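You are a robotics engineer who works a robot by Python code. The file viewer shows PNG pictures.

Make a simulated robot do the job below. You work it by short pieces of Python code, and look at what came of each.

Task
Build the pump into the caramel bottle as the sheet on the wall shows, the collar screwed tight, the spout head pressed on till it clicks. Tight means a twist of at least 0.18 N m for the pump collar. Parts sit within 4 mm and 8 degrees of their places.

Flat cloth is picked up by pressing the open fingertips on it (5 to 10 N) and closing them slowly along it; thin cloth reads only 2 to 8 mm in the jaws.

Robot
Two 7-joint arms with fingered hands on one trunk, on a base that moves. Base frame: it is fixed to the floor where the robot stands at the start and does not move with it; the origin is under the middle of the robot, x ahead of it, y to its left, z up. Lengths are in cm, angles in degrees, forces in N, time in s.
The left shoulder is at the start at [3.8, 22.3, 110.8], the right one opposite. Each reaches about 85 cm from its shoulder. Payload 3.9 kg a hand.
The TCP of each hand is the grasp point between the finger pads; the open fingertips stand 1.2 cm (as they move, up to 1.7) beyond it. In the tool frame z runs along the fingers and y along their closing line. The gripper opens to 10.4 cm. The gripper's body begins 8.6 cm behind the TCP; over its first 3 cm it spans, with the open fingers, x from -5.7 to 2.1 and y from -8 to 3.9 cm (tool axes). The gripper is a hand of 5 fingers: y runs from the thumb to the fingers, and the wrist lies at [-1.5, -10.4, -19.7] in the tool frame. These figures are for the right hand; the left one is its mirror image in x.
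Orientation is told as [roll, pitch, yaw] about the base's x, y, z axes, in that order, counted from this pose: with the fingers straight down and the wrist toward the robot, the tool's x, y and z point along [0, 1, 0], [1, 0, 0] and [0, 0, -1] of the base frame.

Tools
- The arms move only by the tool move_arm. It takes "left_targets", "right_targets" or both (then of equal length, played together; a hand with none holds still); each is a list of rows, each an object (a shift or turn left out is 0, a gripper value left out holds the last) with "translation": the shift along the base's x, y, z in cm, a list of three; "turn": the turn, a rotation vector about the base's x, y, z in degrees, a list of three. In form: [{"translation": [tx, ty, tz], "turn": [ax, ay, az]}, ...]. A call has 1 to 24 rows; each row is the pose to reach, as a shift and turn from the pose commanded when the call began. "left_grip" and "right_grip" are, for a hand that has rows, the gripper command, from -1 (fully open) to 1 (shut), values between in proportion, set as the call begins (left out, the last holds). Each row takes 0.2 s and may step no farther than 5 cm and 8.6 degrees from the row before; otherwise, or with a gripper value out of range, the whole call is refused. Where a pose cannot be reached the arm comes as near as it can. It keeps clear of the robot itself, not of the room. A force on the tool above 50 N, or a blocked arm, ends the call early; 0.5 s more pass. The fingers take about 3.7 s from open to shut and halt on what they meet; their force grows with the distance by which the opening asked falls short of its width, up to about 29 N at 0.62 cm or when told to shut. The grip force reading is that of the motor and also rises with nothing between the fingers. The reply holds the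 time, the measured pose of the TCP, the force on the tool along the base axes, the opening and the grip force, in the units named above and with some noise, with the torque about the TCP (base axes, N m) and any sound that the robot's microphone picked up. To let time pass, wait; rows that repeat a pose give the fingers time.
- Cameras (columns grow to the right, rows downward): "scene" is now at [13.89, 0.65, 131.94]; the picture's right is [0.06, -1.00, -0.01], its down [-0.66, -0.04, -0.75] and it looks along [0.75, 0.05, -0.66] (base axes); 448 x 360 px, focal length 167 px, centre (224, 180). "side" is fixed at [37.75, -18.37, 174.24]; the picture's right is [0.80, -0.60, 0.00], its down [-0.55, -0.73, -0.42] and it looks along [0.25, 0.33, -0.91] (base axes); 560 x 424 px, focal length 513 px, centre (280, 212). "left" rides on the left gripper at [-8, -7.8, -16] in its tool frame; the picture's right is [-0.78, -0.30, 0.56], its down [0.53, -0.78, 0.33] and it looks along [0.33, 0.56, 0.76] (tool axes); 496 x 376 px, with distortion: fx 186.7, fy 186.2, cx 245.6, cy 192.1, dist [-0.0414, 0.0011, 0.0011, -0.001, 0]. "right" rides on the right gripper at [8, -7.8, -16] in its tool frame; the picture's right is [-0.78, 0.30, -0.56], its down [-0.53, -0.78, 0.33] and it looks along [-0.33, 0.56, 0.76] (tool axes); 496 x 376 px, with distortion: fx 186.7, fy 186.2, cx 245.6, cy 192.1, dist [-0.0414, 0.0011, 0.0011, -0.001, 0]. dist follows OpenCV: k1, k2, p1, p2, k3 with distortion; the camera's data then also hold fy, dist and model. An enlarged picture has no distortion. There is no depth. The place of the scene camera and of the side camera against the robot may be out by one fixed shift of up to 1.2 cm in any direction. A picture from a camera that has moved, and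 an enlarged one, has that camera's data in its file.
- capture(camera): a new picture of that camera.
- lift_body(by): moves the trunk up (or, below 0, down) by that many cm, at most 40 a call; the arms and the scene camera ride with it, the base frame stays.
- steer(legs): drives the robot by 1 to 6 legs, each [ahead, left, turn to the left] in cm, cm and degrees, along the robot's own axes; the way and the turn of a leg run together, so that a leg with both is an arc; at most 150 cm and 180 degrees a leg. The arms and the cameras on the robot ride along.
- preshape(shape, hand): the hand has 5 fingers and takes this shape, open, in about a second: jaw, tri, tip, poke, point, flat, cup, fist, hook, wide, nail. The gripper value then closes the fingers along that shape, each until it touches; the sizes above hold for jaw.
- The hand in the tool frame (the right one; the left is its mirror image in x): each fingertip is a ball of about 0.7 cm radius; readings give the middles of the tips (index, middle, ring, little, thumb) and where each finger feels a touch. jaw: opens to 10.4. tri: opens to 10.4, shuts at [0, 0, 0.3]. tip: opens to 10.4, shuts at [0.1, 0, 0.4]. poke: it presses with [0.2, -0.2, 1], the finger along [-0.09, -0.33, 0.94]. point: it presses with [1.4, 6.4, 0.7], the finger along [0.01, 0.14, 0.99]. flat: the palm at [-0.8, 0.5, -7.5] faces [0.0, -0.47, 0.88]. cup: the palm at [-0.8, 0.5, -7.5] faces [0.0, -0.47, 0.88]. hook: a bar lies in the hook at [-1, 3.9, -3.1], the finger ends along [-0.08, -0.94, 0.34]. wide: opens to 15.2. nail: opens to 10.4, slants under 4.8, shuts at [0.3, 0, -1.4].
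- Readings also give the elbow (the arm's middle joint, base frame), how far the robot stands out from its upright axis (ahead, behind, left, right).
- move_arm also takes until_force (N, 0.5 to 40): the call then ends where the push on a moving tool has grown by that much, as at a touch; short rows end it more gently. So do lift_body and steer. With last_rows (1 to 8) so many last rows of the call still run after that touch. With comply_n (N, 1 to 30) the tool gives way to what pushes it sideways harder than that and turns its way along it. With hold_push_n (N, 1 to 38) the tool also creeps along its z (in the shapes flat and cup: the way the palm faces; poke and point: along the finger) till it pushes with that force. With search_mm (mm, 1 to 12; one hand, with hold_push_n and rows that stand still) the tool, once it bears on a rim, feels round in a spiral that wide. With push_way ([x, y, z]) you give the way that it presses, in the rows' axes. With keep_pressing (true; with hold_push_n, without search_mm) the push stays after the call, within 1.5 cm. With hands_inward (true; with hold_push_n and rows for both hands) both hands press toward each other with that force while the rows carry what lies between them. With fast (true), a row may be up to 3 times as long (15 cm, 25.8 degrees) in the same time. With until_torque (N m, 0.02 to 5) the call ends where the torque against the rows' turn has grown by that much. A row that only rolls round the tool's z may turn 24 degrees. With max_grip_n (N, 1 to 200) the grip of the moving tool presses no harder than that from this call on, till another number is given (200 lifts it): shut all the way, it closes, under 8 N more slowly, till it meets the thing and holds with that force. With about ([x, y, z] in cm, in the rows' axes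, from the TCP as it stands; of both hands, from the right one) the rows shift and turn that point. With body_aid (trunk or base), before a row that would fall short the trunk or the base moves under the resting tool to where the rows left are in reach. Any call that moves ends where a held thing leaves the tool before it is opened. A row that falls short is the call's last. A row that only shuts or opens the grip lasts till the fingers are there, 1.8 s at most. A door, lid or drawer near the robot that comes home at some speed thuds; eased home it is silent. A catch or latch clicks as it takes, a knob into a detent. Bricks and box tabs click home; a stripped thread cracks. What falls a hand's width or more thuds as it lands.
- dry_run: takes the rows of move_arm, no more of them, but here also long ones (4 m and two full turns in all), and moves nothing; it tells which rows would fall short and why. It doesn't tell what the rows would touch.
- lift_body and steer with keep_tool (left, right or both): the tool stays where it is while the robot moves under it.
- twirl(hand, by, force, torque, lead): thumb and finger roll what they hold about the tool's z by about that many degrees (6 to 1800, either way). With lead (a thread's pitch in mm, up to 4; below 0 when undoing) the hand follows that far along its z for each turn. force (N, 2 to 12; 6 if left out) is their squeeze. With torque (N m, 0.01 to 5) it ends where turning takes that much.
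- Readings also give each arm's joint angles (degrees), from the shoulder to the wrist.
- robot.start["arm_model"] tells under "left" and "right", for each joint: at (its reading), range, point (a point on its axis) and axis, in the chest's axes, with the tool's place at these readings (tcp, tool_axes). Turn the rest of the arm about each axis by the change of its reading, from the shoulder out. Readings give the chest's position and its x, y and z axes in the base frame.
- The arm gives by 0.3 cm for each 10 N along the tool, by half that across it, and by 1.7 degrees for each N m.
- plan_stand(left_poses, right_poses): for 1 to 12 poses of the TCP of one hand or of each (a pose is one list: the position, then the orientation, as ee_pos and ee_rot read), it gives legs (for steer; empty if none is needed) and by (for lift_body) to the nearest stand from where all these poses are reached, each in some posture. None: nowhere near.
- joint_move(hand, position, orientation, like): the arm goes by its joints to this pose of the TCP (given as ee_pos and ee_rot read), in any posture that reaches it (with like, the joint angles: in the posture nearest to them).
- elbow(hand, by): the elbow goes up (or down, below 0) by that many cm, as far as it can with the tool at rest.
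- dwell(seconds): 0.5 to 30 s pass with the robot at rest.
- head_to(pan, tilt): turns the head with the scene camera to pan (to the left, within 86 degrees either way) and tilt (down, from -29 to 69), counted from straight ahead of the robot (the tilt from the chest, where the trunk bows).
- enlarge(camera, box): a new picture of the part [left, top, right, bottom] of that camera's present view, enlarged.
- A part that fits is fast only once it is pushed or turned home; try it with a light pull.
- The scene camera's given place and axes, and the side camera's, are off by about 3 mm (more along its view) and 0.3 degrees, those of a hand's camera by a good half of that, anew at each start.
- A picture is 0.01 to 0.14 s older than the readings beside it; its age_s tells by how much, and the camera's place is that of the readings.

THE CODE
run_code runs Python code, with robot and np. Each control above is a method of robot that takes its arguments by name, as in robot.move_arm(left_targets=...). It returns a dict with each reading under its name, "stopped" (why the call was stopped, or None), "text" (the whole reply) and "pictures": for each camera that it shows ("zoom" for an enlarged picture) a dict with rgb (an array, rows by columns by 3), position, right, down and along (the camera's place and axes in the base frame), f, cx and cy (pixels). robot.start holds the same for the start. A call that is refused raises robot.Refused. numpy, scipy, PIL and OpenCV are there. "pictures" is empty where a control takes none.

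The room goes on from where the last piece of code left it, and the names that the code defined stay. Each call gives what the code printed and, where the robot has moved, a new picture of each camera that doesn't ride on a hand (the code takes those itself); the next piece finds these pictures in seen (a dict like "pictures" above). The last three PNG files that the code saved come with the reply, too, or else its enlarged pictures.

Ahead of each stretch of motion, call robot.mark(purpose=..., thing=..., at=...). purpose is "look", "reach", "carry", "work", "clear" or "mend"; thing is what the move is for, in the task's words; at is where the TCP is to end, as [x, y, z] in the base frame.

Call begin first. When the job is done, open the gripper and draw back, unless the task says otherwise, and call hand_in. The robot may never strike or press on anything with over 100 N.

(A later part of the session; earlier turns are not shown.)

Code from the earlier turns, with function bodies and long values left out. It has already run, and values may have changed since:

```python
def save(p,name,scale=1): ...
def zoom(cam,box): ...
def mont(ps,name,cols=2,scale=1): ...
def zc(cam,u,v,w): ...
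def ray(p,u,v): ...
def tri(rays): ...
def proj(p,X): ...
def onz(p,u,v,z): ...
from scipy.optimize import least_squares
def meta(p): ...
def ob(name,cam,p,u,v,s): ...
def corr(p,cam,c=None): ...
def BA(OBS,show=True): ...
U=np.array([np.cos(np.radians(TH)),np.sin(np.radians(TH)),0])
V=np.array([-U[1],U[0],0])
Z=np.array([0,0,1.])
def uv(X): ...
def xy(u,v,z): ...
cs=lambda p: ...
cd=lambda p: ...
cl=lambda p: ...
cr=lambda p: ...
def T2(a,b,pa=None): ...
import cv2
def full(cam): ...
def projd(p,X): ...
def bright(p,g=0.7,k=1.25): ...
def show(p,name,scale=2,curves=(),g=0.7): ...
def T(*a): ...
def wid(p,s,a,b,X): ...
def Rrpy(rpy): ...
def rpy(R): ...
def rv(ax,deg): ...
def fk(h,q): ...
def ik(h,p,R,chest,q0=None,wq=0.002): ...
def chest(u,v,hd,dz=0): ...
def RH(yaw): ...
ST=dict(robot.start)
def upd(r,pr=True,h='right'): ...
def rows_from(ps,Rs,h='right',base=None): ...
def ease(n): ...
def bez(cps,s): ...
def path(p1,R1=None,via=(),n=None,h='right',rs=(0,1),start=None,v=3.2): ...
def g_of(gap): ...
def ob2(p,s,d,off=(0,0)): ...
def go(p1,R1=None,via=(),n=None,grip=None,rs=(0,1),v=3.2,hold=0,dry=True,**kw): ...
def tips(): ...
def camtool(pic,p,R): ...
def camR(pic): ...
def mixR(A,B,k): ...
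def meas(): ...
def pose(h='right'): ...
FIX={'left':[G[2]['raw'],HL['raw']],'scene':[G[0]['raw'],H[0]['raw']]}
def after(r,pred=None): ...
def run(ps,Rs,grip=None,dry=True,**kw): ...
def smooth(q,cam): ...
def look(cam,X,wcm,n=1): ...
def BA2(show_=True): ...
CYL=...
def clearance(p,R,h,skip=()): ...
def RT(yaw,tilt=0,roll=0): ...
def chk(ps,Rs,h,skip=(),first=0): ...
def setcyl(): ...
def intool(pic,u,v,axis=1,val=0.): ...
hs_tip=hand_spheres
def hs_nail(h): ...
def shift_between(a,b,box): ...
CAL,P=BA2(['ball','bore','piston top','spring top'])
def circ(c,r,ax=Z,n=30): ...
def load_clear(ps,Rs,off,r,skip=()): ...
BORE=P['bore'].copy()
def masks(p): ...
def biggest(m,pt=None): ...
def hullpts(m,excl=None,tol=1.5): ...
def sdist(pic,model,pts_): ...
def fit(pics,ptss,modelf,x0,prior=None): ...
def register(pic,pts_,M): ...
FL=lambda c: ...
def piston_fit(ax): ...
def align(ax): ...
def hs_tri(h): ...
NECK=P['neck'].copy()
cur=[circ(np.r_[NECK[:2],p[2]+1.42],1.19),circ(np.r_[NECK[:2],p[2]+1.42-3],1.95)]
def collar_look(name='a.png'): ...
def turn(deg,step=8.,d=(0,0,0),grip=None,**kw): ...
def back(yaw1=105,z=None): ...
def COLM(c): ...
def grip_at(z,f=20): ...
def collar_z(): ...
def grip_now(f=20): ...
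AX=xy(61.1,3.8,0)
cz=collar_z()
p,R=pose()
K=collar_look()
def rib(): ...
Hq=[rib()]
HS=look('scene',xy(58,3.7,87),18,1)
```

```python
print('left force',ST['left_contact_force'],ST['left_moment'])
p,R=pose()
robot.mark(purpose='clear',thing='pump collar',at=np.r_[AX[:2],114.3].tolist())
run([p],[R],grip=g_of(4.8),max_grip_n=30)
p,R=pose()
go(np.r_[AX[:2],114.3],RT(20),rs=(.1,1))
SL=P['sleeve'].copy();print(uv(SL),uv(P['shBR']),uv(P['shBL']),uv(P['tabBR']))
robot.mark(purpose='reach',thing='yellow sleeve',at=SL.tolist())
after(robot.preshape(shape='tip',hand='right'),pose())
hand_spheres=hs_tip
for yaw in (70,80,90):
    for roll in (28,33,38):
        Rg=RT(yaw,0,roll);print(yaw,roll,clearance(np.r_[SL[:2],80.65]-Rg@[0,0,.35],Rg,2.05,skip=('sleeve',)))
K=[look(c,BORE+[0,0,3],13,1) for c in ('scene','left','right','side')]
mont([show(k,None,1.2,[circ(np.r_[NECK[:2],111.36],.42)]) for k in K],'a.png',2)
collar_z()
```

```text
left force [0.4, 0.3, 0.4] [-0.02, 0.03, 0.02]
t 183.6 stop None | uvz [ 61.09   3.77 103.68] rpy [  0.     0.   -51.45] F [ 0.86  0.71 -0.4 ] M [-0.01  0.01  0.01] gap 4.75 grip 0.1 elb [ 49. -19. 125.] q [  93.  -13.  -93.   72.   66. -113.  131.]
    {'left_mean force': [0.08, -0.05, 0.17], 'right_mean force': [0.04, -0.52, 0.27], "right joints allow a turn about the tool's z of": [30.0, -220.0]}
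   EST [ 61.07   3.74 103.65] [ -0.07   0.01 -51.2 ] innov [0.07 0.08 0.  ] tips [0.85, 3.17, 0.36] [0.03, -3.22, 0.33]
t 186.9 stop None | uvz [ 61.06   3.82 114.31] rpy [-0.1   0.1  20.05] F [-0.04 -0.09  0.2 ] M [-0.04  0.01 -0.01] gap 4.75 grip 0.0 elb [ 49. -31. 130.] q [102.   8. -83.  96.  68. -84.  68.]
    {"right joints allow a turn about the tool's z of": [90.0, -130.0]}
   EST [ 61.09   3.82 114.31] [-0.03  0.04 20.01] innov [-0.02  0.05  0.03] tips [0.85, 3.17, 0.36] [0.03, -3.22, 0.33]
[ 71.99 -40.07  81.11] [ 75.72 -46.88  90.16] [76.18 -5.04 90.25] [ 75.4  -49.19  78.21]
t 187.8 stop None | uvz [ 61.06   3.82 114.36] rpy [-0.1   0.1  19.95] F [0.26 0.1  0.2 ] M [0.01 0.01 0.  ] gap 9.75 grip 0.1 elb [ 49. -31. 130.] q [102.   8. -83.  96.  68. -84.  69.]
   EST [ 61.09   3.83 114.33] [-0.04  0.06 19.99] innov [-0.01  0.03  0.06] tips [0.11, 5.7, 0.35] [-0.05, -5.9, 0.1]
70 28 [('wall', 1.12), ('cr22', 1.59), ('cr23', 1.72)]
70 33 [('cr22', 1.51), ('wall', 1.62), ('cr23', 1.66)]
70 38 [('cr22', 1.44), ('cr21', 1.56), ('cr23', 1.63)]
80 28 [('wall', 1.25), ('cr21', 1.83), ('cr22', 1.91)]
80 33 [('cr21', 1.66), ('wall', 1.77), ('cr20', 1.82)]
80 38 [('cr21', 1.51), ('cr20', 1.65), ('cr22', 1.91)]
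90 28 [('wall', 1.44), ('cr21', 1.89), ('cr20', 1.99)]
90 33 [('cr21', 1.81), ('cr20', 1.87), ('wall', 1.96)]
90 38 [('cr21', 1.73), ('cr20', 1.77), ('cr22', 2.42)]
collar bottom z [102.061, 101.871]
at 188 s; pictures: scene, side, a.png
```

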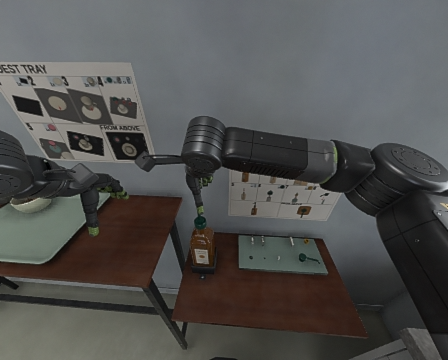

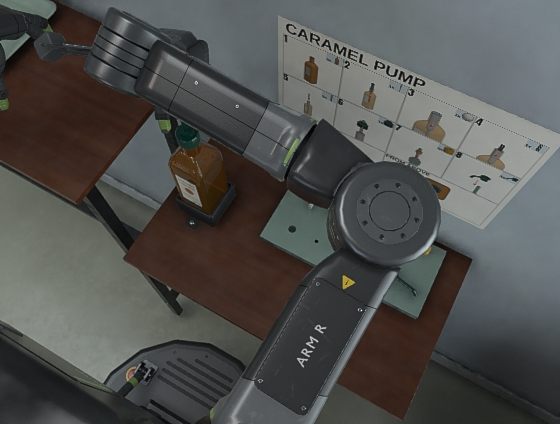

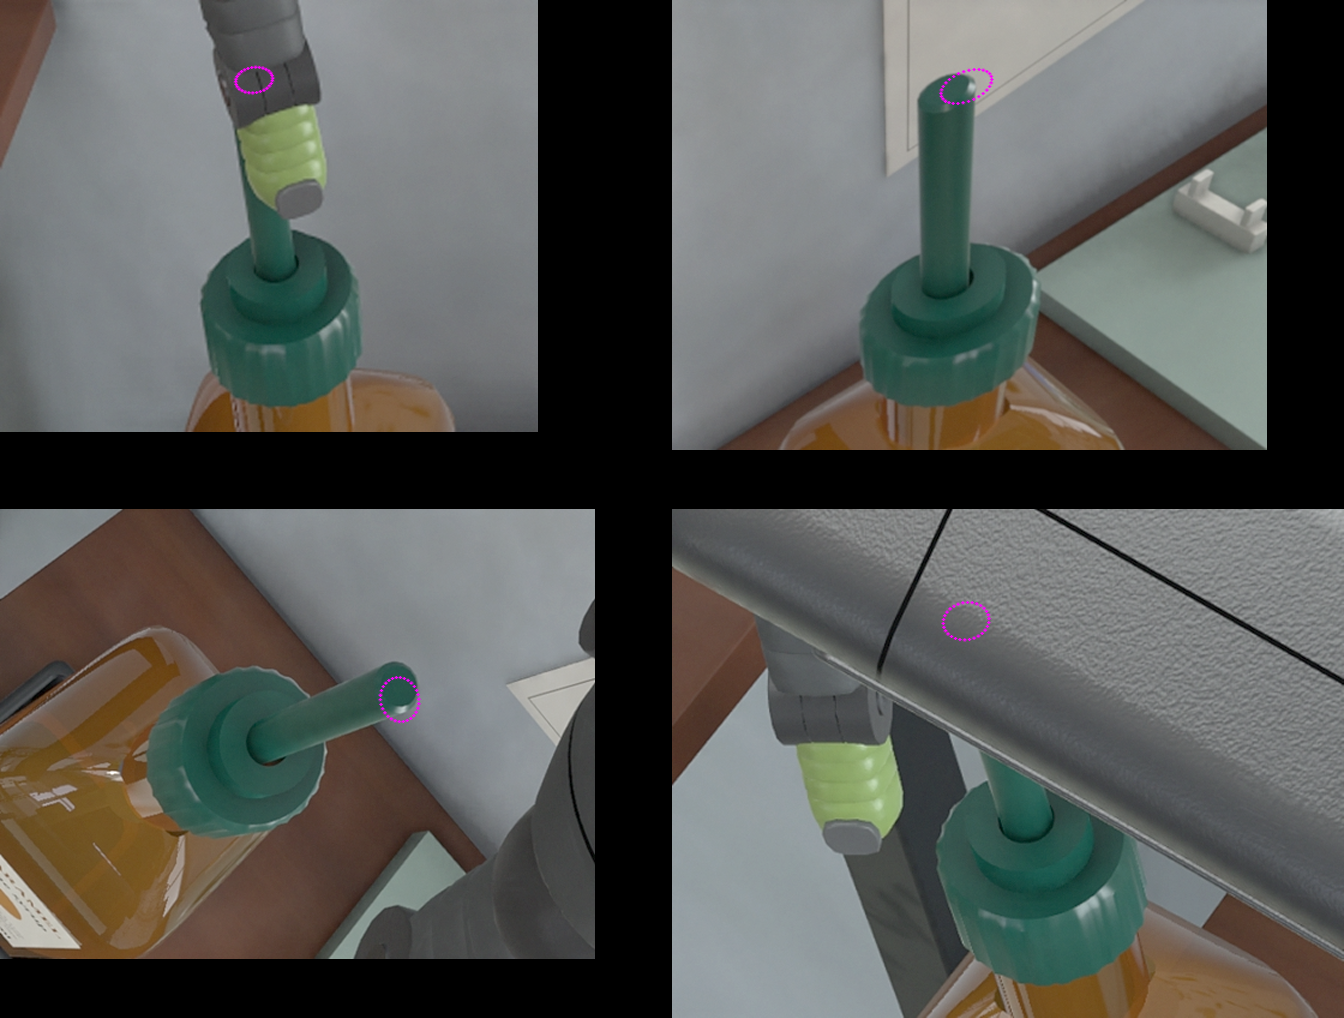

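```python
p,R=pose();Rg=RT(72,0,33)
pS=np.r_[SL[:2],80.62]-Rg@[0.03,-.03,.35]
ps,Rs=path(pS+xy(-1,0,4),Rg,via=[p+xy(0,-18,3),pS+xy(-6,2,20)],rs=(.05,.9))
if chk(ps,Rs,2.2)>1 and chk(ps[:10],Rs[:10],5.5)>1: run(ps,Rs,grip=g_of(2.8))
p,R=pose()
K=[look(c,SL+[0,0,.5],9,2) for c in ('scene','right','side')]+[look('side',SL+[0,0,5],30,1)]
cur=[circ(SL,.53),circ(SL,.935),circ(SL+[0,0,-1.48],.935)]
mont([show(k,None,1.4,cur) for k in K],'a.png',2)
KS=[look(c,np.r_[NECK[:2],111.3],4,2) for c in ('scene','left','side')]
KL=[look(c,xy(57.3,3.6,89.5),13,2) for c in ('scene','left','side')]
mont([show(k,None,1) for k in KS+KL],'b.png',3)
```

```text
rows 27 min clearance (('stem', 2.24), 0)
rows 10 min clearance (('stem', 4.6), 1)
Traceback (most recent call last):
  File "code78", line 5, in <module>
    if chk(ps,Rs,2.2)>1 and chk(ps[:10],Rs[:10],5.5)>1: run(ps,Rs,grip=g_of(2.8))
                                                        ~~~^^^^^^^^^^^^^^^^^^^^^^
  File "code19", line 30, in run
    assert len(rows)<=24,len(rows)
           ^^^^^^^^^^^^^
AssertionError: 27
at 188 s; pictures: none, as the robot has not moved
```

```python
ps,Rs=path(pS+xy(-1,0,4),Rg,via=[p+xy(0,-18,3),pS+xy(-6,2,20)],rs=(.05,.9),n=24)
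if chk(ps,Rs,2.2)>1 and chk(ps[:10],Rs[:10],5.5)>1: run(ps,Rs,grip=g_of(2.8))
p,R=pose()
K=[look(c,SL+[0,0,.5],9,2) for c in ('scene','right','side')]+[look('side',SL+[0,0,5],30,1)]
cur=[circ(SL,.53),circ(SL,.935),circ(SL+[0,0,-1.48],.935)]
mont([show(k,None,1.4,cur) for k in K],'a.png',2)
KS=[look(c,np.r_[NECK[:2],111.3],4,2) for c in ('scene','left','side')]
KL=[look(c,xy(57.3,3.6,89.5),13,2) for c in ('scene','left','side')]
mont([show(k,None,1) for k in KS+KL],'b.png',3)
```

```text
rows 24 min clearance (('stem', 2.25), 0)
rows 10 min clearance (('stem', 4.62), 0)
t 193.8 stop None | uvz [ 70.91 -39.92  85.04] rpy [-32.7   -0.3   71.75] F [-0.08 -1.17  0.3 ] M [ 0.02 -0.03 -0.02] gap 2.79 grip 0.1 elb [ 33. -56. 115.] q [ 64.  61. -91.  82. 108. -20. -82.]
    {"right joints allow a turn about the tool's z of": [10.0, -190.0]}
   EST [ 70.88 -39.97  84.96] [-32.93  -0.08  71.92] innov [0.12 0.09 0.11] tips [-0.01, 2.1, 0.41] [0.04, -2.17, 0.3]
at 194 s; pictures: scene, side, a.png, b.png
```

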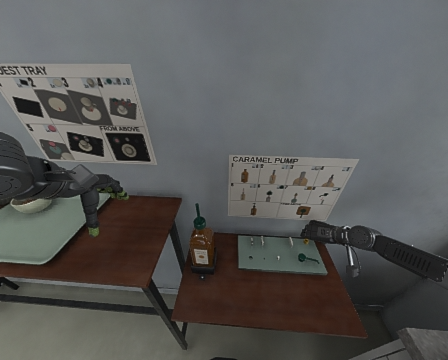

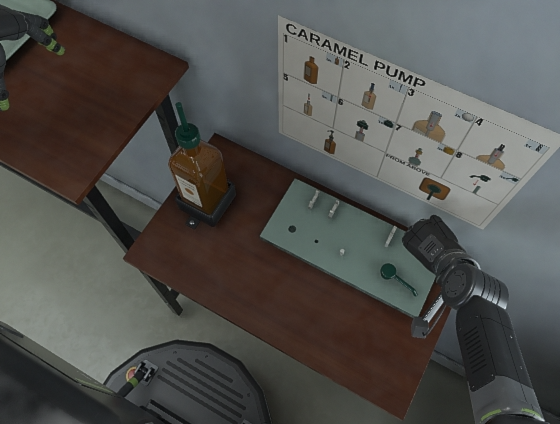

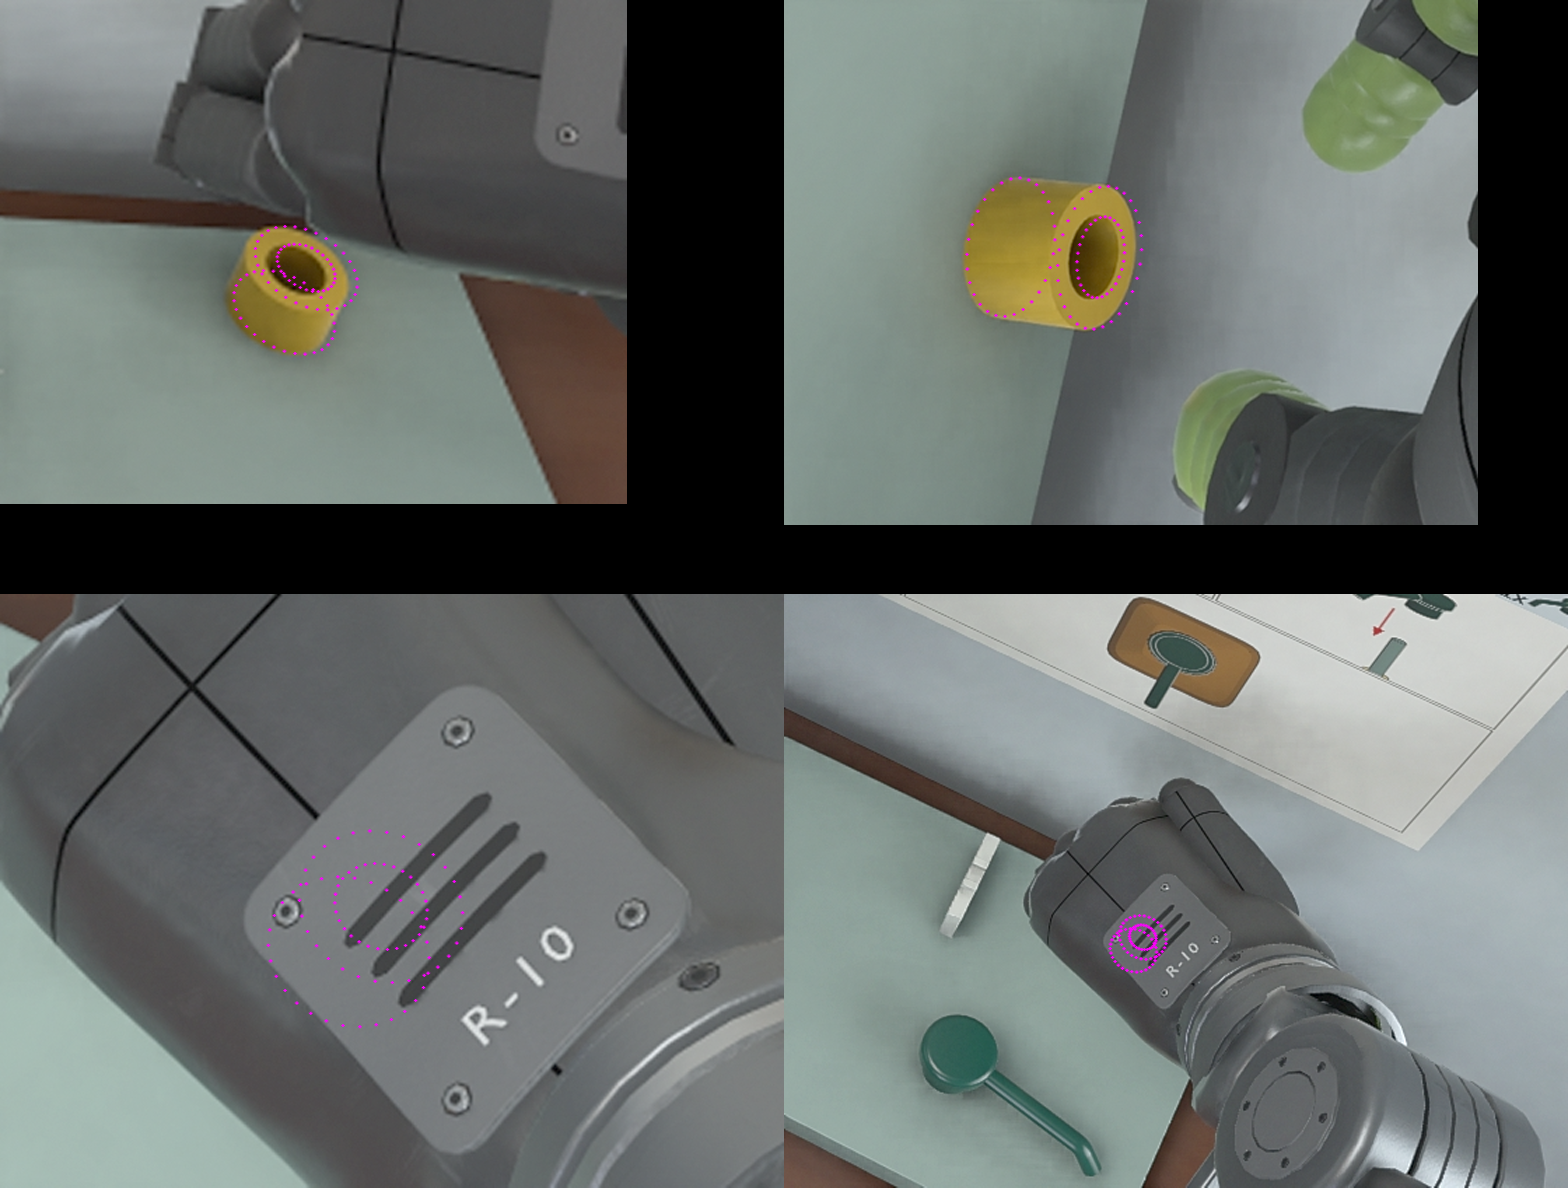

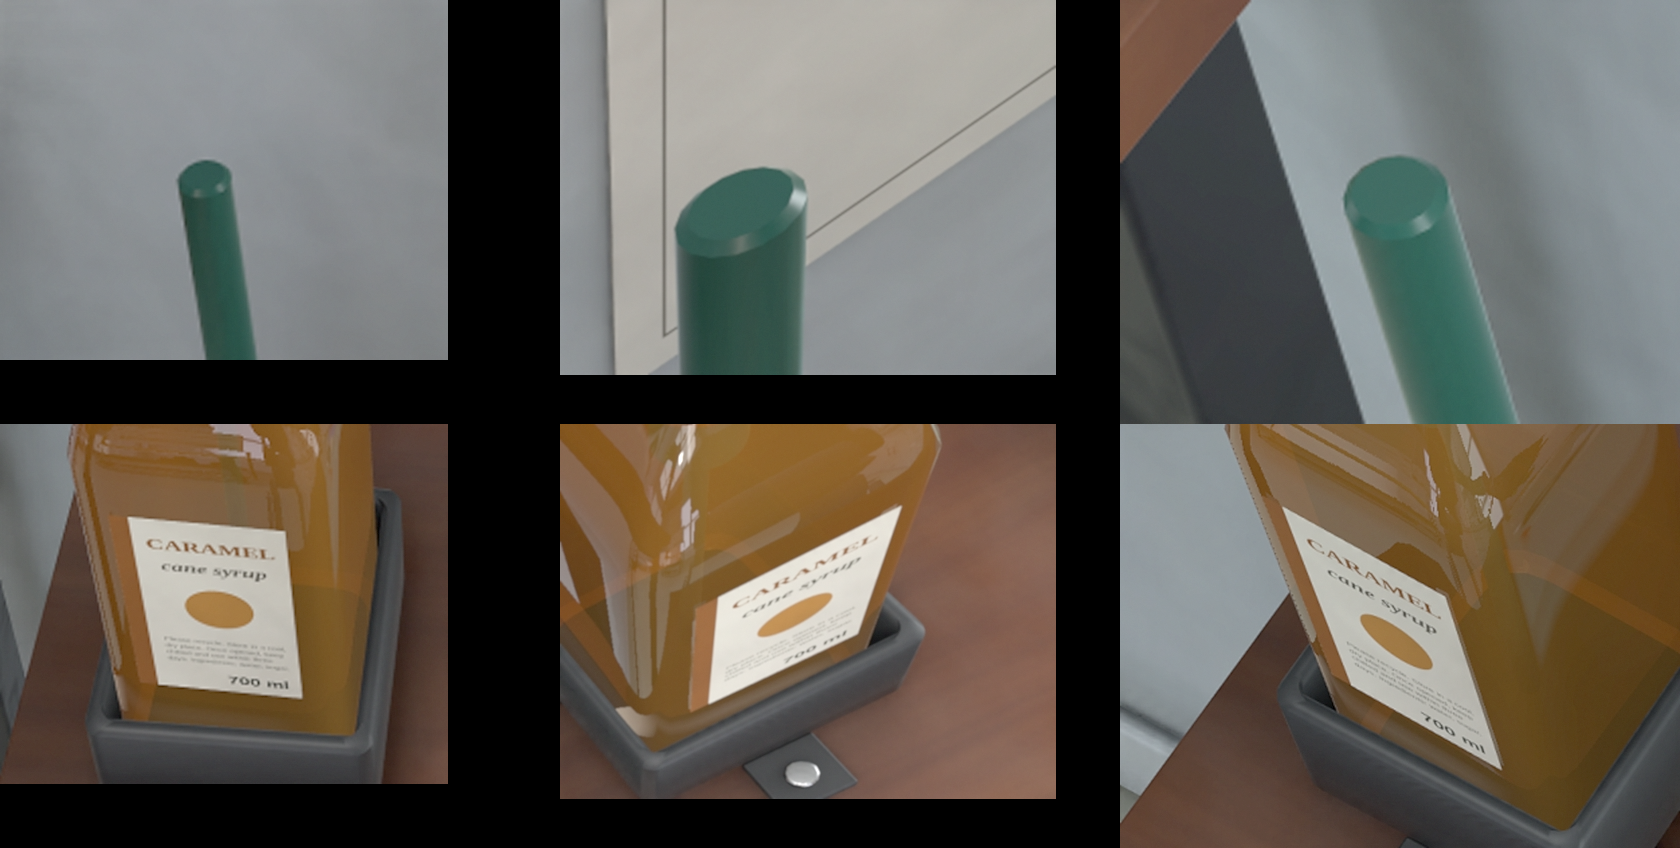

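```python
s,e=T((KS[0],1,205,175.5),(KS[1],1,741.5-560,203),(KS[2],1,1395-1120,190.5));print('stem',s,e);STEM=xy(*s)
STEMPX={'scene':(KS[0],205,175.5),'left':(KS[1],741.5-560,203),'side':(KS[2],1395-1120,190.5)}
L={}
for n,a,b,c in [('TL',(128,517),(718,598),(1282,506)),('TR',(286,532),(902,506),(1446,597)),('BR',(302,698),(857,635),(1502,770)),('BL',(158,684),(709,703),(1350,680))]:
    L[n],e=T((KL[0],1,a[0],a[1]-424),(KL[1],1,b[0]-560,b[1]-424),(KL[2],1,c[0]-1120,c[1]-424));print(n,L[n],e)
for a,b in (('TL','TR'),('BL','BR')): d=L[a]-L[b];print(np.degrees(np.arctan2(d[1],d[0]))-90)
p,R=pose()
pS=np.r_[SL[:2],80.6]-Rg@[0.03,-.03,.35]
go(pS,Rg,via=[pS+[0,0,2.5]],n=8,until_force=3)
p,R=pose()
run([p],[R],grip=1,max_grip_n=12)
p,R=pose();H0=look('right',p+R@[0,0,.35],7,1)
if 1.0<ST['right_finger_gap']<2.1 and ST['right_grip_force']>3:
    robot.mark(purpose='carry',thing='yellow sleeve',at=(STEM+[0,0,-1.5]).tolist())
    go(p+xy(-.8,0,3),R,via=[p+[0,0,1.5]],n=5)
p,R=pose();H1=look('right',p+R@[0,0,.35],7,1)
c=p+R@[.03,-.03,.35]
mont([show(H0,None,1.6),show(H1,None,1.6,[circ(c+[0,0,.43],.53),circ(c+[0,0,.43],.935),circ(c-[0,0,.97],.935)])],'a.png')
```

```text
stem [ 61.27   4.06 111.18] [0.09, 0.1, 0.07]
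TL [57.39  5.97 93.67] [0.05, 0.1, 0.07]
TR [57.22  1.51 93.65] [0.05, 0.1, 0.07]
BR [57.22  1.53 84.64] [0.04, 0.09, 0.07]
BL [57.36  5.96 84.83] [0.09, 0.11, 0.03]
-2.1464233353178344
-1.9139434953311536
t 196.1 stop None | uvz [ 71.87 -39.85  80.75] rpy [-32.6   -0.2   72.25] F [-0.77 -0.75 -0.5 ] M [0.01 0.01 0.  ] gap 2.79 grip 0.1 elb [ 34. -54. 113.] q [ 58.  56. -86.  74. 117. -20. -95.]
    {"right joints allow a turn about the tool's z of": [360.0, -190.0]}
   EST [ 71.85 -39.97  80.88] [-32.91  -0.04  72.05] innov [ 0.01  0.09 -0.09] tips [-0.01, 2.1, 0.41] [0.04, -2.17, 0.3]
t 197.6 stop None | uvz [ 71.87 -39.86  80.76] rpy [-32.6   -0.2   72.25] F [ 0.33 -0.48  0.1 ] M [-0.02  0.01  0.01] gap 1.59 grip 11.7 elb [ 34. -54. 113.] q [ 58.  56. -86.  74. 117. -20. -95.]
    {'left_mean force': [-0.03, 0.13, -0.16], 'right_mean force': [-0.04, 0.01, 0.05], 'right_touch': [[0.01, 0.88, 0.22], None, None, None, [-0.01, -0.69, 0.32]], "right joints allow a turn about the tool's z of": [360.0, -190.0]}
   EST [ 71.85 -39.95  80.87] [-32.84  -0.07  72.09] innov [-0.    0.05 -0.05] tips [0.05, 1.52, 0.3] [0.03, -1.24, 0.25]
t 199.0 stop None | uvz [ 71.11 -39.89  83.87] rpy [-32.7   -0.2   72.25] F [ 0.31 -0.03  0.2 ] M [-0.01  0.01 -0.01] gap 1.48 grip 11.9 elb [ 33. -55. 115.] q [ 62.  60. -90.  80. 111. -20. -86.]
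    {'right_touch': [[0.07, 1.11, 0.38], None, None, None, [0.11, -0.69, 0.24]], "right joints allow a turn about the tool's z of": [10.0, -190.0]}
   EST [ 71.06 -39.97  83.88] [-32.81  -0.1   72.11] innov [ 0.06 -0.06  0.04] tips [0.15, 1.51, 0.38] [0.03, -1.24, 0.25]
at 199 s; pictures: scene, side, a.png
```

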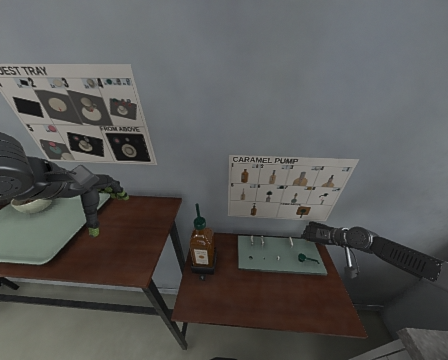

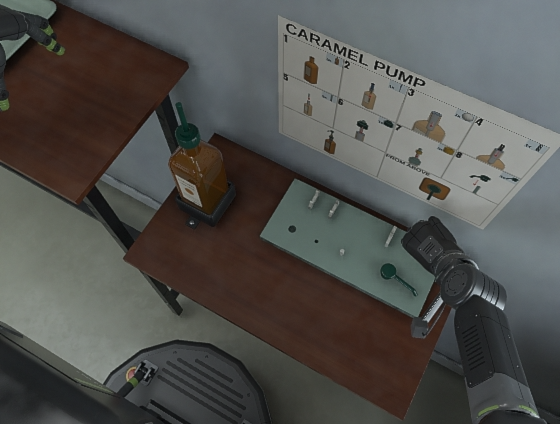

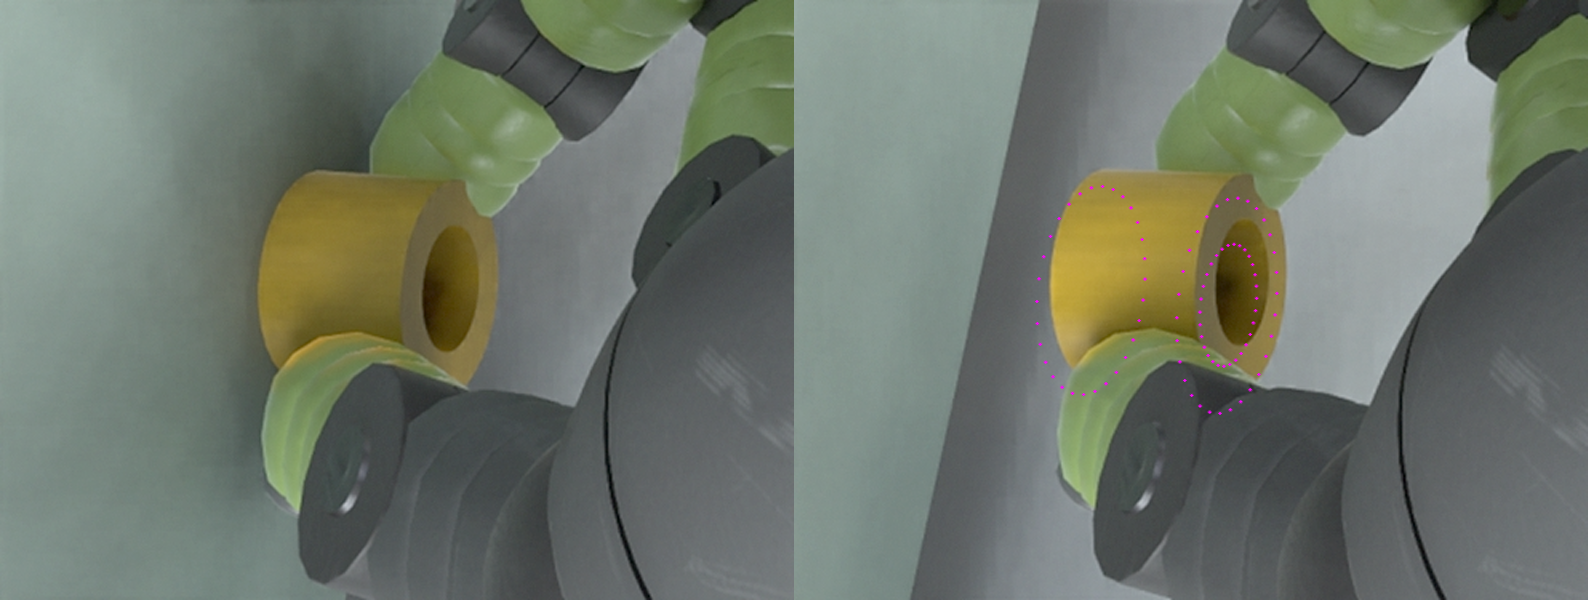

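```python
for c in FIX: print(c,len(FIX[c]),[uv(np.mean([a['position'] for a in FIX[c][i:j]],0)) for i,j in ((0,15),(15,30),(30,45),(45,-4),(-4,None))])
def vis(p,R,h,pts_,cam):
    S=hand_spheres(h);C=S[:,:3]@R.T+p;o=corr(smooth(full(cam),cam),cam)['position'];n=0
    for X in pts_:
        d=(o-X)/np.linalg.norm(o-X);t=np.maximum((C-X)@d,0.3)
        n+=(np.linalg.norm(C-X-t[:,None]*d,axis=1)>S[:,3]*.85).all()
    return round(n/len(pts_),2)
for yaw in range(-10,150,10):
    Rg=RT(yaw,0,33);c=STEM+[0,0,2.2];pg=c-Rg@[0.05,.13,.3]
    ring=np.vstack([circ(c+[0,0,.45],.93,n=16),circ(c-[0,0,.95],.93,n=16)])
    print(yaw,[(cam,vis(pg,Rg,1.4,ring,cam),vis(pg,Rg,1.4,circ(STEM,.45,n=8),cam)) for cam in ('scene','left','side')],uv(pg+Rg@[-1.5,-10.4,-19.7]).round(0),uv(pg+Rg@[8.5,-9,-18]).round(0))
```

```text
left 79 [array([ 45.36,  15.78, 131.18]), array([ 45.39,  15.76, 131.17]), array([ 45.42,  15.89, 131.19]), array([ 45.43,  15.93, 131.17]), array([ 45.39,  15.78, 131.19])]
scene 79 [array([ 25.14,  -5.43, 145.22]), array([ 25.15,  -5.4 , 145.2 ]), array([ 25.15,  -5.38, 145.21]), array([ 25.15,  -5.29, 145.36]), array([ 25.06,  -5.58, 145.53])]
-10 [('scene', np.float64(0.69), np.float64(0.75)), ('left', np.float64(0.0), np.float64(0.38)), ('side', np.float64(0.91), np.float64(1.0))] [ 53.  15. 131.] [ 55.  22. 124.]
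0 [('scene', np.float64(0.59), np.float64(0.62)), ('left', np.float64(0.0), np.float64(0.0)), ('side', np.float64(0.88), np.float64(1.0))] [ 51.  14. 131.] [ 52.  21. 124.]
10 [('scene', np.float64(0.5), np.float64(0.5)), ('left', np.float64(0.0), np.float64(0.0)), ('side', np.float64(0.84), np.float64(0.75))] [ 49.  12. 131.] [ 49.  19. 124.]
20 [('scene', np.float64(0.41), np.float64(0.38)), ('left', np.float64(0.25), np.float64(1.0)), ('side', np.float64(0.78), np.float64(0.5))] [ 48.   9. 131.] [ 47.  17. 124.]
30 [('scene', np.float64(0.22), np.float64(0.38)), ('left', np.float64(0.69), np.float64(1.0)), ('side', np.float64(0.72), np.float64(0.38))] [ 47.   7. 131.] [ 45.  14. 124.]
40 [('scene', np.float64(0.09), np.float64(0.38)), ('left', np.float64(1.0), np.float64(1.0)), ('side', np.float64(0.59), np.float64(0.0))] [ 47.   5. 131.] [ 43.  11. 124.]
50 [('scene', np.float64(0.0), np.float64(0.38)), ('left', np.float64(0.81), np.float64(1.0)), ('side', np.float64(0.56), np.float64(0.0))] [ 47.   2. 131.] [ 42.   8. 124.]
60 [('scene', np.float64(0.0), np.float64(0.0)), ('left', np.float64(0.72), np.float64(1.0)), ('side', np.float64(0.44), np.float64(0.0))] [ 48.  -0. 131.] [ 42.   5. 124.]
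70 [('scene', np.float64(0.25), np.float64(1.0)), ('left', np.float64(0.44), np.float64(1.0)), ('side', np.float64(0.19), np.float64(0.0))] [ 49.  -3. 131.] [ 42.   1. 124.]
80 [('scene', np.float64(0.56), np.float64(1.0)), ('left', np.float64(0.25), np.float64(1.0)), ('side', np.float64(0.0), np.float64(0.0))] [ 50.  -5. 131.] [ 43.  -2. 124.]
90 [('scene', np.float64(0.84), np.float64(1.0)), ('left', np.float64(0.12), np.float64(1.0)), ('side', np.float64(0.0), np.float64(0.0))] [ 52.  -6. 131.] [ 44.  -5. 124.]
100 [('scene', np.float64(0.81), np.float64(1.0)), ('left', np.float64(0.0), np.float64(0.62)), ('side', np.float64(0.0), np.float64(0.0))] [ 54.  -8. 131.] [ 46.  -8. 124.]
110 [('scene', np.float64(0.69), np.float64(1.0)), ('left', np.float64(0.0), np.float64(0.38)), ('side', np.float64(0.0), np.float64(0.0))] [ 56.  -9. 131.] [ 48. -10. 124.]
120 [('scene', np.float64(0.53), np.float64(1.0)), ('left', np.float64(0.0), np.float64(0.38)), ('side', np.float64(0.06), np.float64(0.62))] [ 58. -10. 131.] [ 51. -12. 124.]
130 [('scene', np.float64(0.28), np.float64(1.0)), ('left', np.float64(0.12), np.float64(0.38)), ('side', np.float64(0.09), np.float64(0.62))] [ 61. -10. 131.] [ 54. -14. 124.]
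140 [('scene', np.float64(0.19), np.float64(1.0)), ('left', np.float64(0.34), np.float64(0.5)), ('side', np.float64(0.06), np.float64(0.5))] [ 63. -10. 131.] [ 57. -15. 124.]
at 199 s; pictures: none, as the robot has not moved
```

```python
def trimfix(n=3):
    for c in FIX: FIX[c]=FIX[c][-n:]
CYL.pop('sleeve');CYL['stem']=(61.2,4.05,.5,111.4);CYL['neck']=(61.1,3.85,2,105)
p,R=pose();ST_=np.array([0.07,.13,.3])
Rg=rv(Z,-9)@R;pg=STEM+[0,0,2.5]-Rg@ST_
ps,Rs=path(pg,Rg,via=[p+xy(-6,0,18),pg+xy(0,-22,6)],n=24)
if load_clear(ps,Rs,ST_+R.T@[0,0,-1],1)>.8 and chk(ps,Rs,1.4)>.8: run(ps,Rs)
trimfix(2)
p,R=pose();c=p+R@ST_
K=[look(cn,STEM+[0,0,1.2],5.5,2) for cn in ('scene','left','right')]
cur=[circ(c+[0,0,.43],.53),circ(c+[0,0,.43],.935),circ(c-[0,0,.97],.935),circ(STEM,.42)]
mont([show(k,None,1.6,cur) for k in K],'a.png',2)
```

```text
load clearance (np.float64(1.28), 'stem', 23)
rows 24 min clearance (('stem', 1.67), 23)
t 205.0 stop None | uvz [ 61.03   4.   114.09] rpy [-32.9    0.2   63.35] F [-0.39 -0.38  0.6 ] M [-0.   -0.01 -0.01] gap 1.45 grip 11.7 elb [ 49. -32. 131.] q [104.   9. -89. 104.  58. -74.  28.]
    {'right_touch': [[0.01, 1.03, 0.44], None, None, None, [0.02, -0.77, 0.34]], "right joints allow a turn about the tool's z of": [100.0, -120.0]}
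   EST [ 61.11   3.96 114.  ] [-32.86  -0.02  63.17] innov [-0.04 -0.08  0.09] tips [-0.03, 1.54, 0.34] [0.0, -1.21, 0.27]
at 205 s; pictures: scene, side, a.png
```

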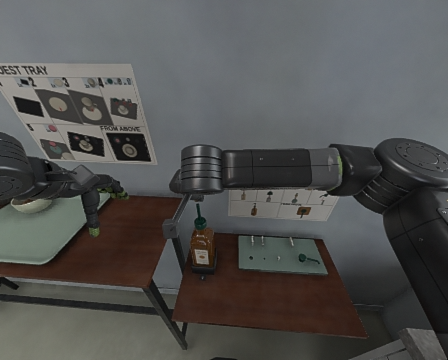

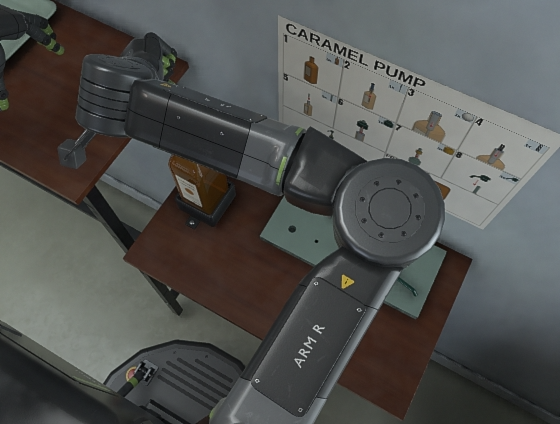

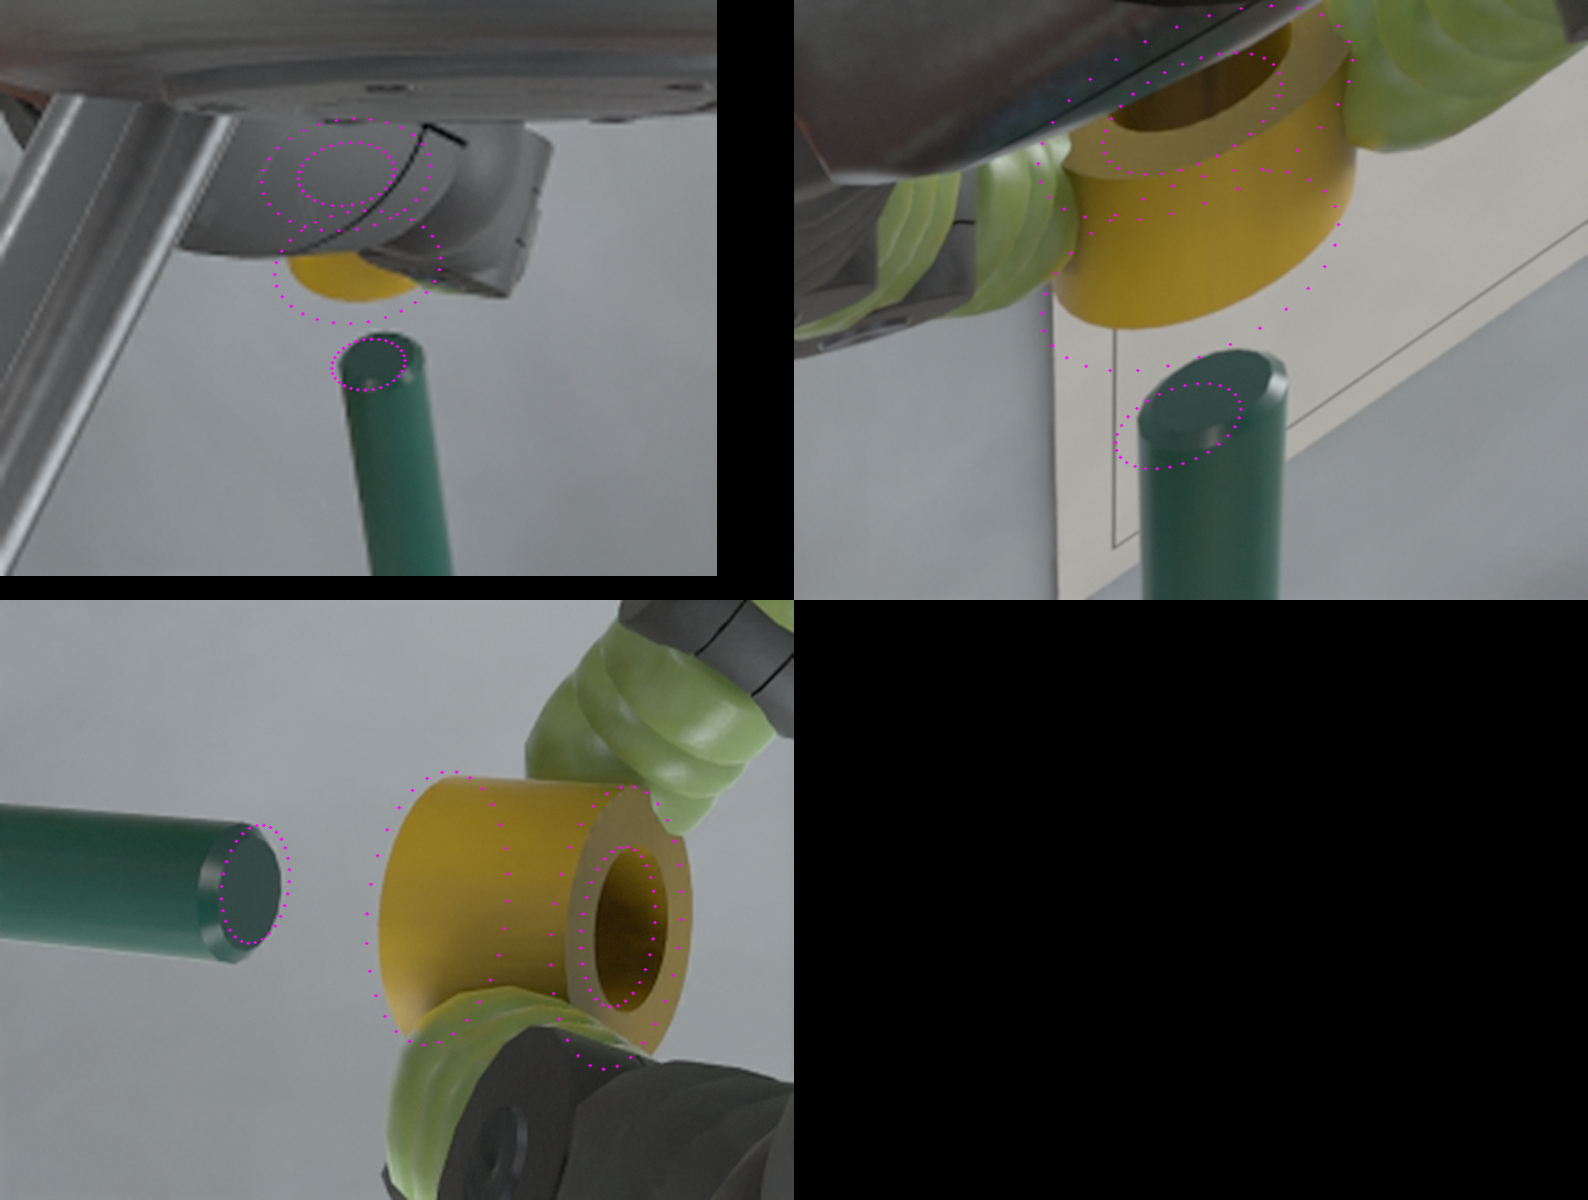

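```python
def regpt(k,X,u,v):
    q=dict(k);d=np.array([u,v])-proj(k,X);q['cx']+=d[0];q['cy']+=d[1];return q
px=[(382/1.6,358/1.6),((1212-794)/1.6,390/1.6),(248/1.6,(889-600)/1.6)]
S1,e=tri([ray(k,*a) for k,a in zip(K,px)]);print('stem',uv(S1),e)
Kr=[regpt(k,S1,*a) for k,a in zip(K,px)]
def ymask(k):
    a=cv2.GaussianBlur(np.array(k['rgb'],np.float32),(0,0),.8);r,g,b=a[...,0],a[...,1],a[...,2]
    return (r>1.08*g)&(r>1.6*b)&(r>35),(g>1.05*r)&(g>1.4*b)|(r+g+b<110)
def sleeve_fit(Kr,S1,hole,c0):
    pts_=[]
    for k in Kr:
        y,ex=ymask(k);y=biggest(y);q=hullpts(y,ex&~cv2.dilate(y.astype(np.uint8),np.ones((3,3))).astype(bool));pts_.append(q)
    def axf(x): a=Z+x[3]*U+x[4]*V;return a/np.linalg.norm(a)
    mf=lambda x:np.vstack([circ(S1+x[:3],x[5],axf(x),64),circ(S1+x[:3]+axf(x)*x[6],x[5],axf(x),64)])
    pr=lambda x:np.r_[(proj(Kr[-1],S1+x[:3]+axf(x)*x[6])-hole)*3,(x[5]-.93)*100,(x[6]-1.42)*20]
    x,e=fit(Kr,pts_,mf,np.r_[c0-S1,0,0,.93,1.42],pr)
    print('bottom rel',uv(x[:3]),'tilt',np.degrees(x[3:5]),x[5:],e)
    ims=[]
    for k,q in zip(Kr,pts_):
        im=show(k,None,1.3,[mf(x),circ(S1,.42)])
        for a in q[::3]: cv2.circle(im,(int(a[0]*1.3),int(a[1]*1.3)),1,(0,255,255),-1)
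        ims.append(im)
    mont(ims,'a.png',2);return S1+x[:3],axf(x)
p,R=pose()
sb,sax=sleeve_fit(Kr[1:],S1,np.array([631.5,330])/1.6,p+R@ST_-[0,0,.85])
```

```text
stem [ 61.17   3.91 111.33] [0.06, 0.1, 0.16]
bottom rel [0.16 0.   1.5 ] tilt [5.07 1.8 ] [0.91 1.51] [0.51, 0.46]
at 205 s; pictures: a.png
```

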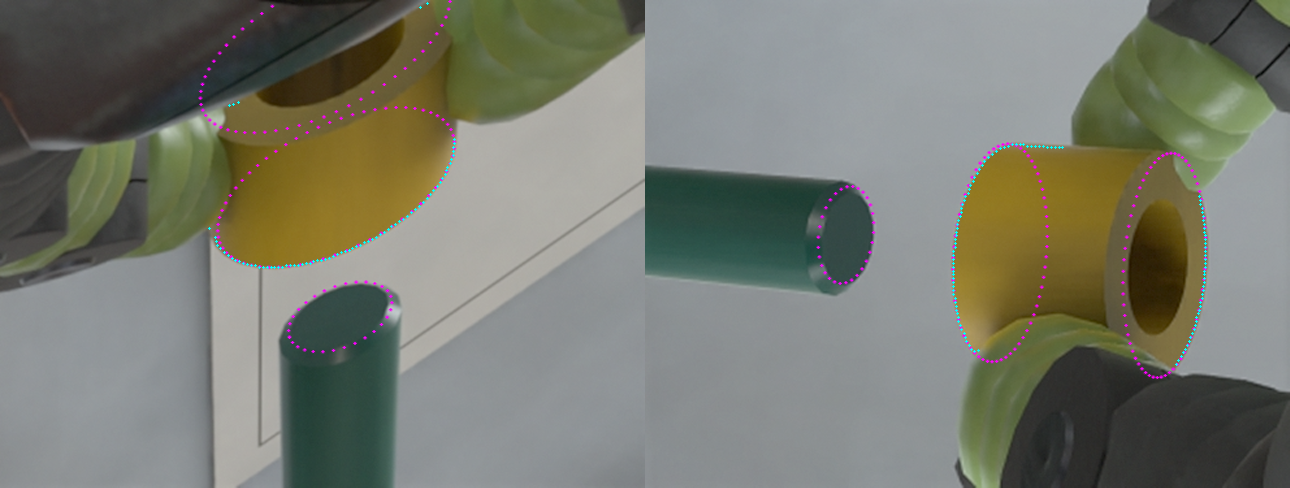

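```python
pts_=[]
for k in Kr[1:]:
    y,ex=ymask(k);y=biggest(y);pts_.append(hullpts(y,ex&~cv2.dilate(y.astype(np.uint8),np.ones((3,3))).astype(bool)))
pts_[0]=pts_[0][(pts_[0][:,1]>110)]
cv=lambda a,o:(np.array(a,float)-o)/1.6
topR=cv([(566,930),(570,880),(585,830),(568,975),(692,920),(689,860),(684,985),(668,1030)],(0,600));holR=cv([(595,935),(668,922),(637,849),(626,1011)],(0,600))
topL=cv([(1130,180),(1200,168),(1270,135),(1320,92),(1080,170)],(794,0));holL=cv([(1160,131),(1230,113),(1280,72),(1120,122)],(794,0))
botS=cv([(290,262),(305,287),(330,298),(360,301),(390,297),(415,287)],(0,0))
def axf(x): a=Z+x[3]*U+x[4]*V;return a/np.linalg.norm(a)
def f(x):
    b=S1+x[:3];a=axf(x);cb=circ(b,x[5],a,96);ct=circ(b+a*x[6],x[5],a,96);ch=circ(b+a*x[6],x[7],a,96);M=np.vstack([cb,ct])
    return np.r_[(sdist(Kr[1],M,pts_[0])+.5)*.25,(sdist(Kr[2],M,pts_[1])+.5)*.25,sdist(Kr[2],ct,topR),sdist(Kr[2],ch,holR),sdist(Kr[1],ct,topL),sdist(Kr[1],ch,holL),sdist(Kr[0],cb,botS)]
s=least_squares(f,np.r_[sb-S1,0,0,.93,1.42,.53],loss='soft_l1',x_scale=.1);x=s.x
print(uv(x[:3]),np.degrees(x[3:5]),x[5:],np.sqrt(np.diag(np.linalg.inv(s.jac.T@s.jac))),s.fun[-27:])
sb=S1+x[:3];sax=axf(x)
cur=[circ(sb,x[5],sax,64),circ(sb+sax*x[6],x[5],sax,64),circ(sb+sax*x[6],x[7],sax,40)]
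mont([show(k,None,1.3,cur) for k in Kr],'a.png',2)
```

```text
[ 0.2  -0.01  1.55] [0.02 2.1 ] [0.94 1.4  0.55] [0.01 0.01 0.01 0.   0.01 0.01 0.01 0.01] [-1.3   0.03  0.54 -1.73  0.15  0.77  0.72  0.94 -1.54  0.86 -3.47  1.41
  0.63  2.13  2.52  0.7  -1.45 -0.55  2.16  2.15 -0.8   0.5   0.15 -1.13
 -1.96 -2.15 -2.55]
at 205 s; pictures: a.png
```

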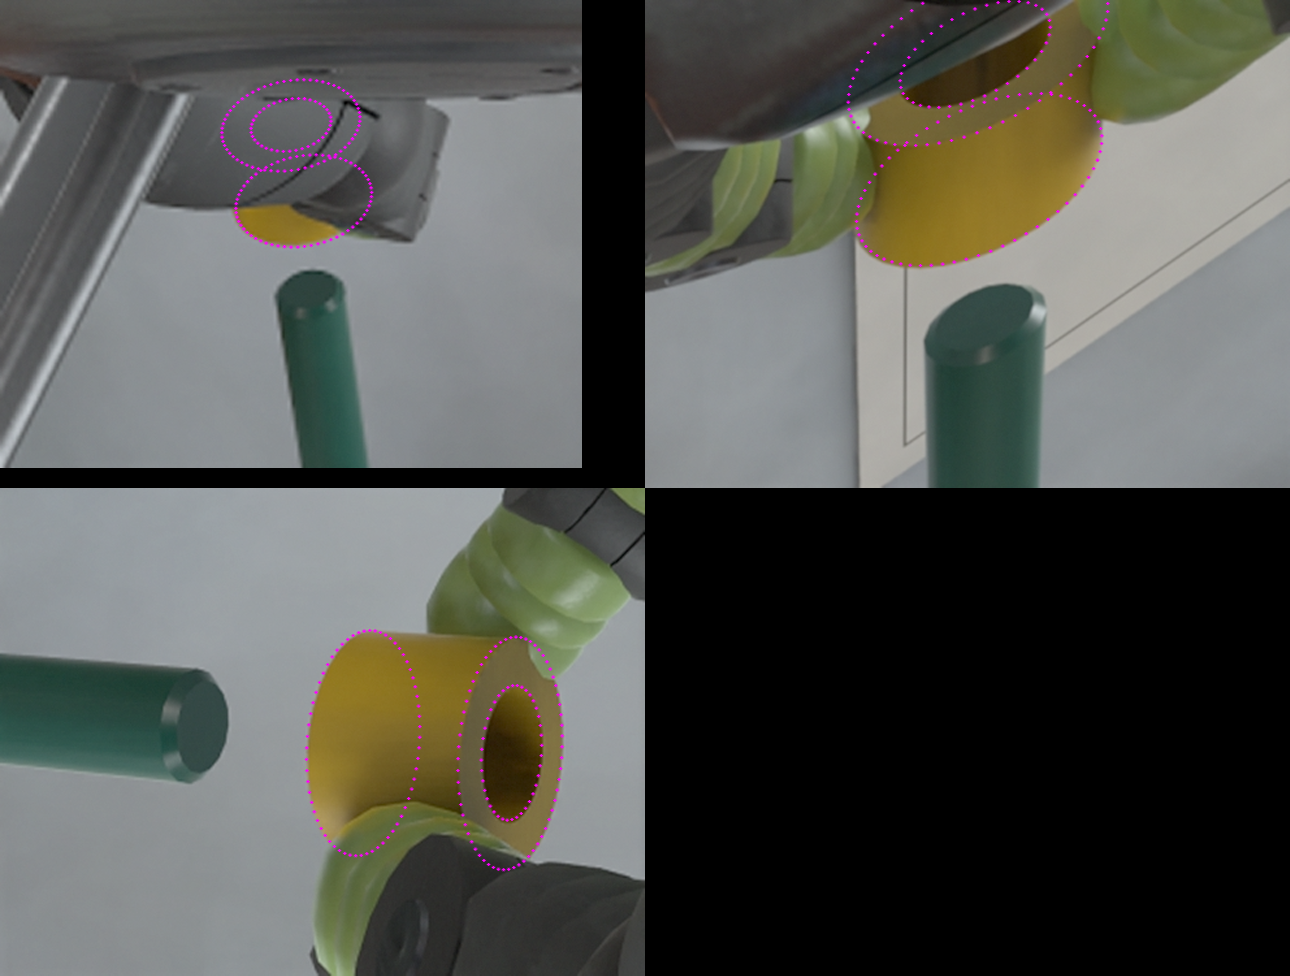

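```python
p,R=pose()
p1=p+xy(-0.19,0.01,0)
zs=[.4,.9,1.25,1.5,1.75,2.1,2.6,3.2,3.8,4.3]
run([p1+xy(-.015*max(z-1.6,0),-.02*max(z-1.6,0),-z) for z in zs],[R]*len(zs),until_force=2.5)
p,R=pose()
K=[look(cn,S1+[0,0,-1.5],8,1) for cn in ('scene','left','right')]
mont([show(k,None,1.1) for k in K],'a.png',3)
```

```text
t 207.4 stop None | uvz [ 61.     3.96 109.69] rpy [-32.9    0.2   63.35] F [ 0.08  0.18 -0.1 ] M [-0.04  0.02  0.04] gap 1.59 grip 11.9 elb [ 49. -32. 129.] q [100.   9. -93. 106.  52. -72.  32.]
    {'right_touch': [[-0.01, 0.87, 0.37], None, None, None, [0.0, -0.85, 0.3]], "right joints allow a turn about the tool's z of": [100.0, -130.0]}
   EST [ 60.91   3.92 109.69] [-32.87   0.03  63.22] innov [ 0.14 -0.01 -0.04] tips [0.12, 1.42, 0.32] [-0.13, -1.24, 0.31]
at 207 s; pictures: scene, side, a.png
```

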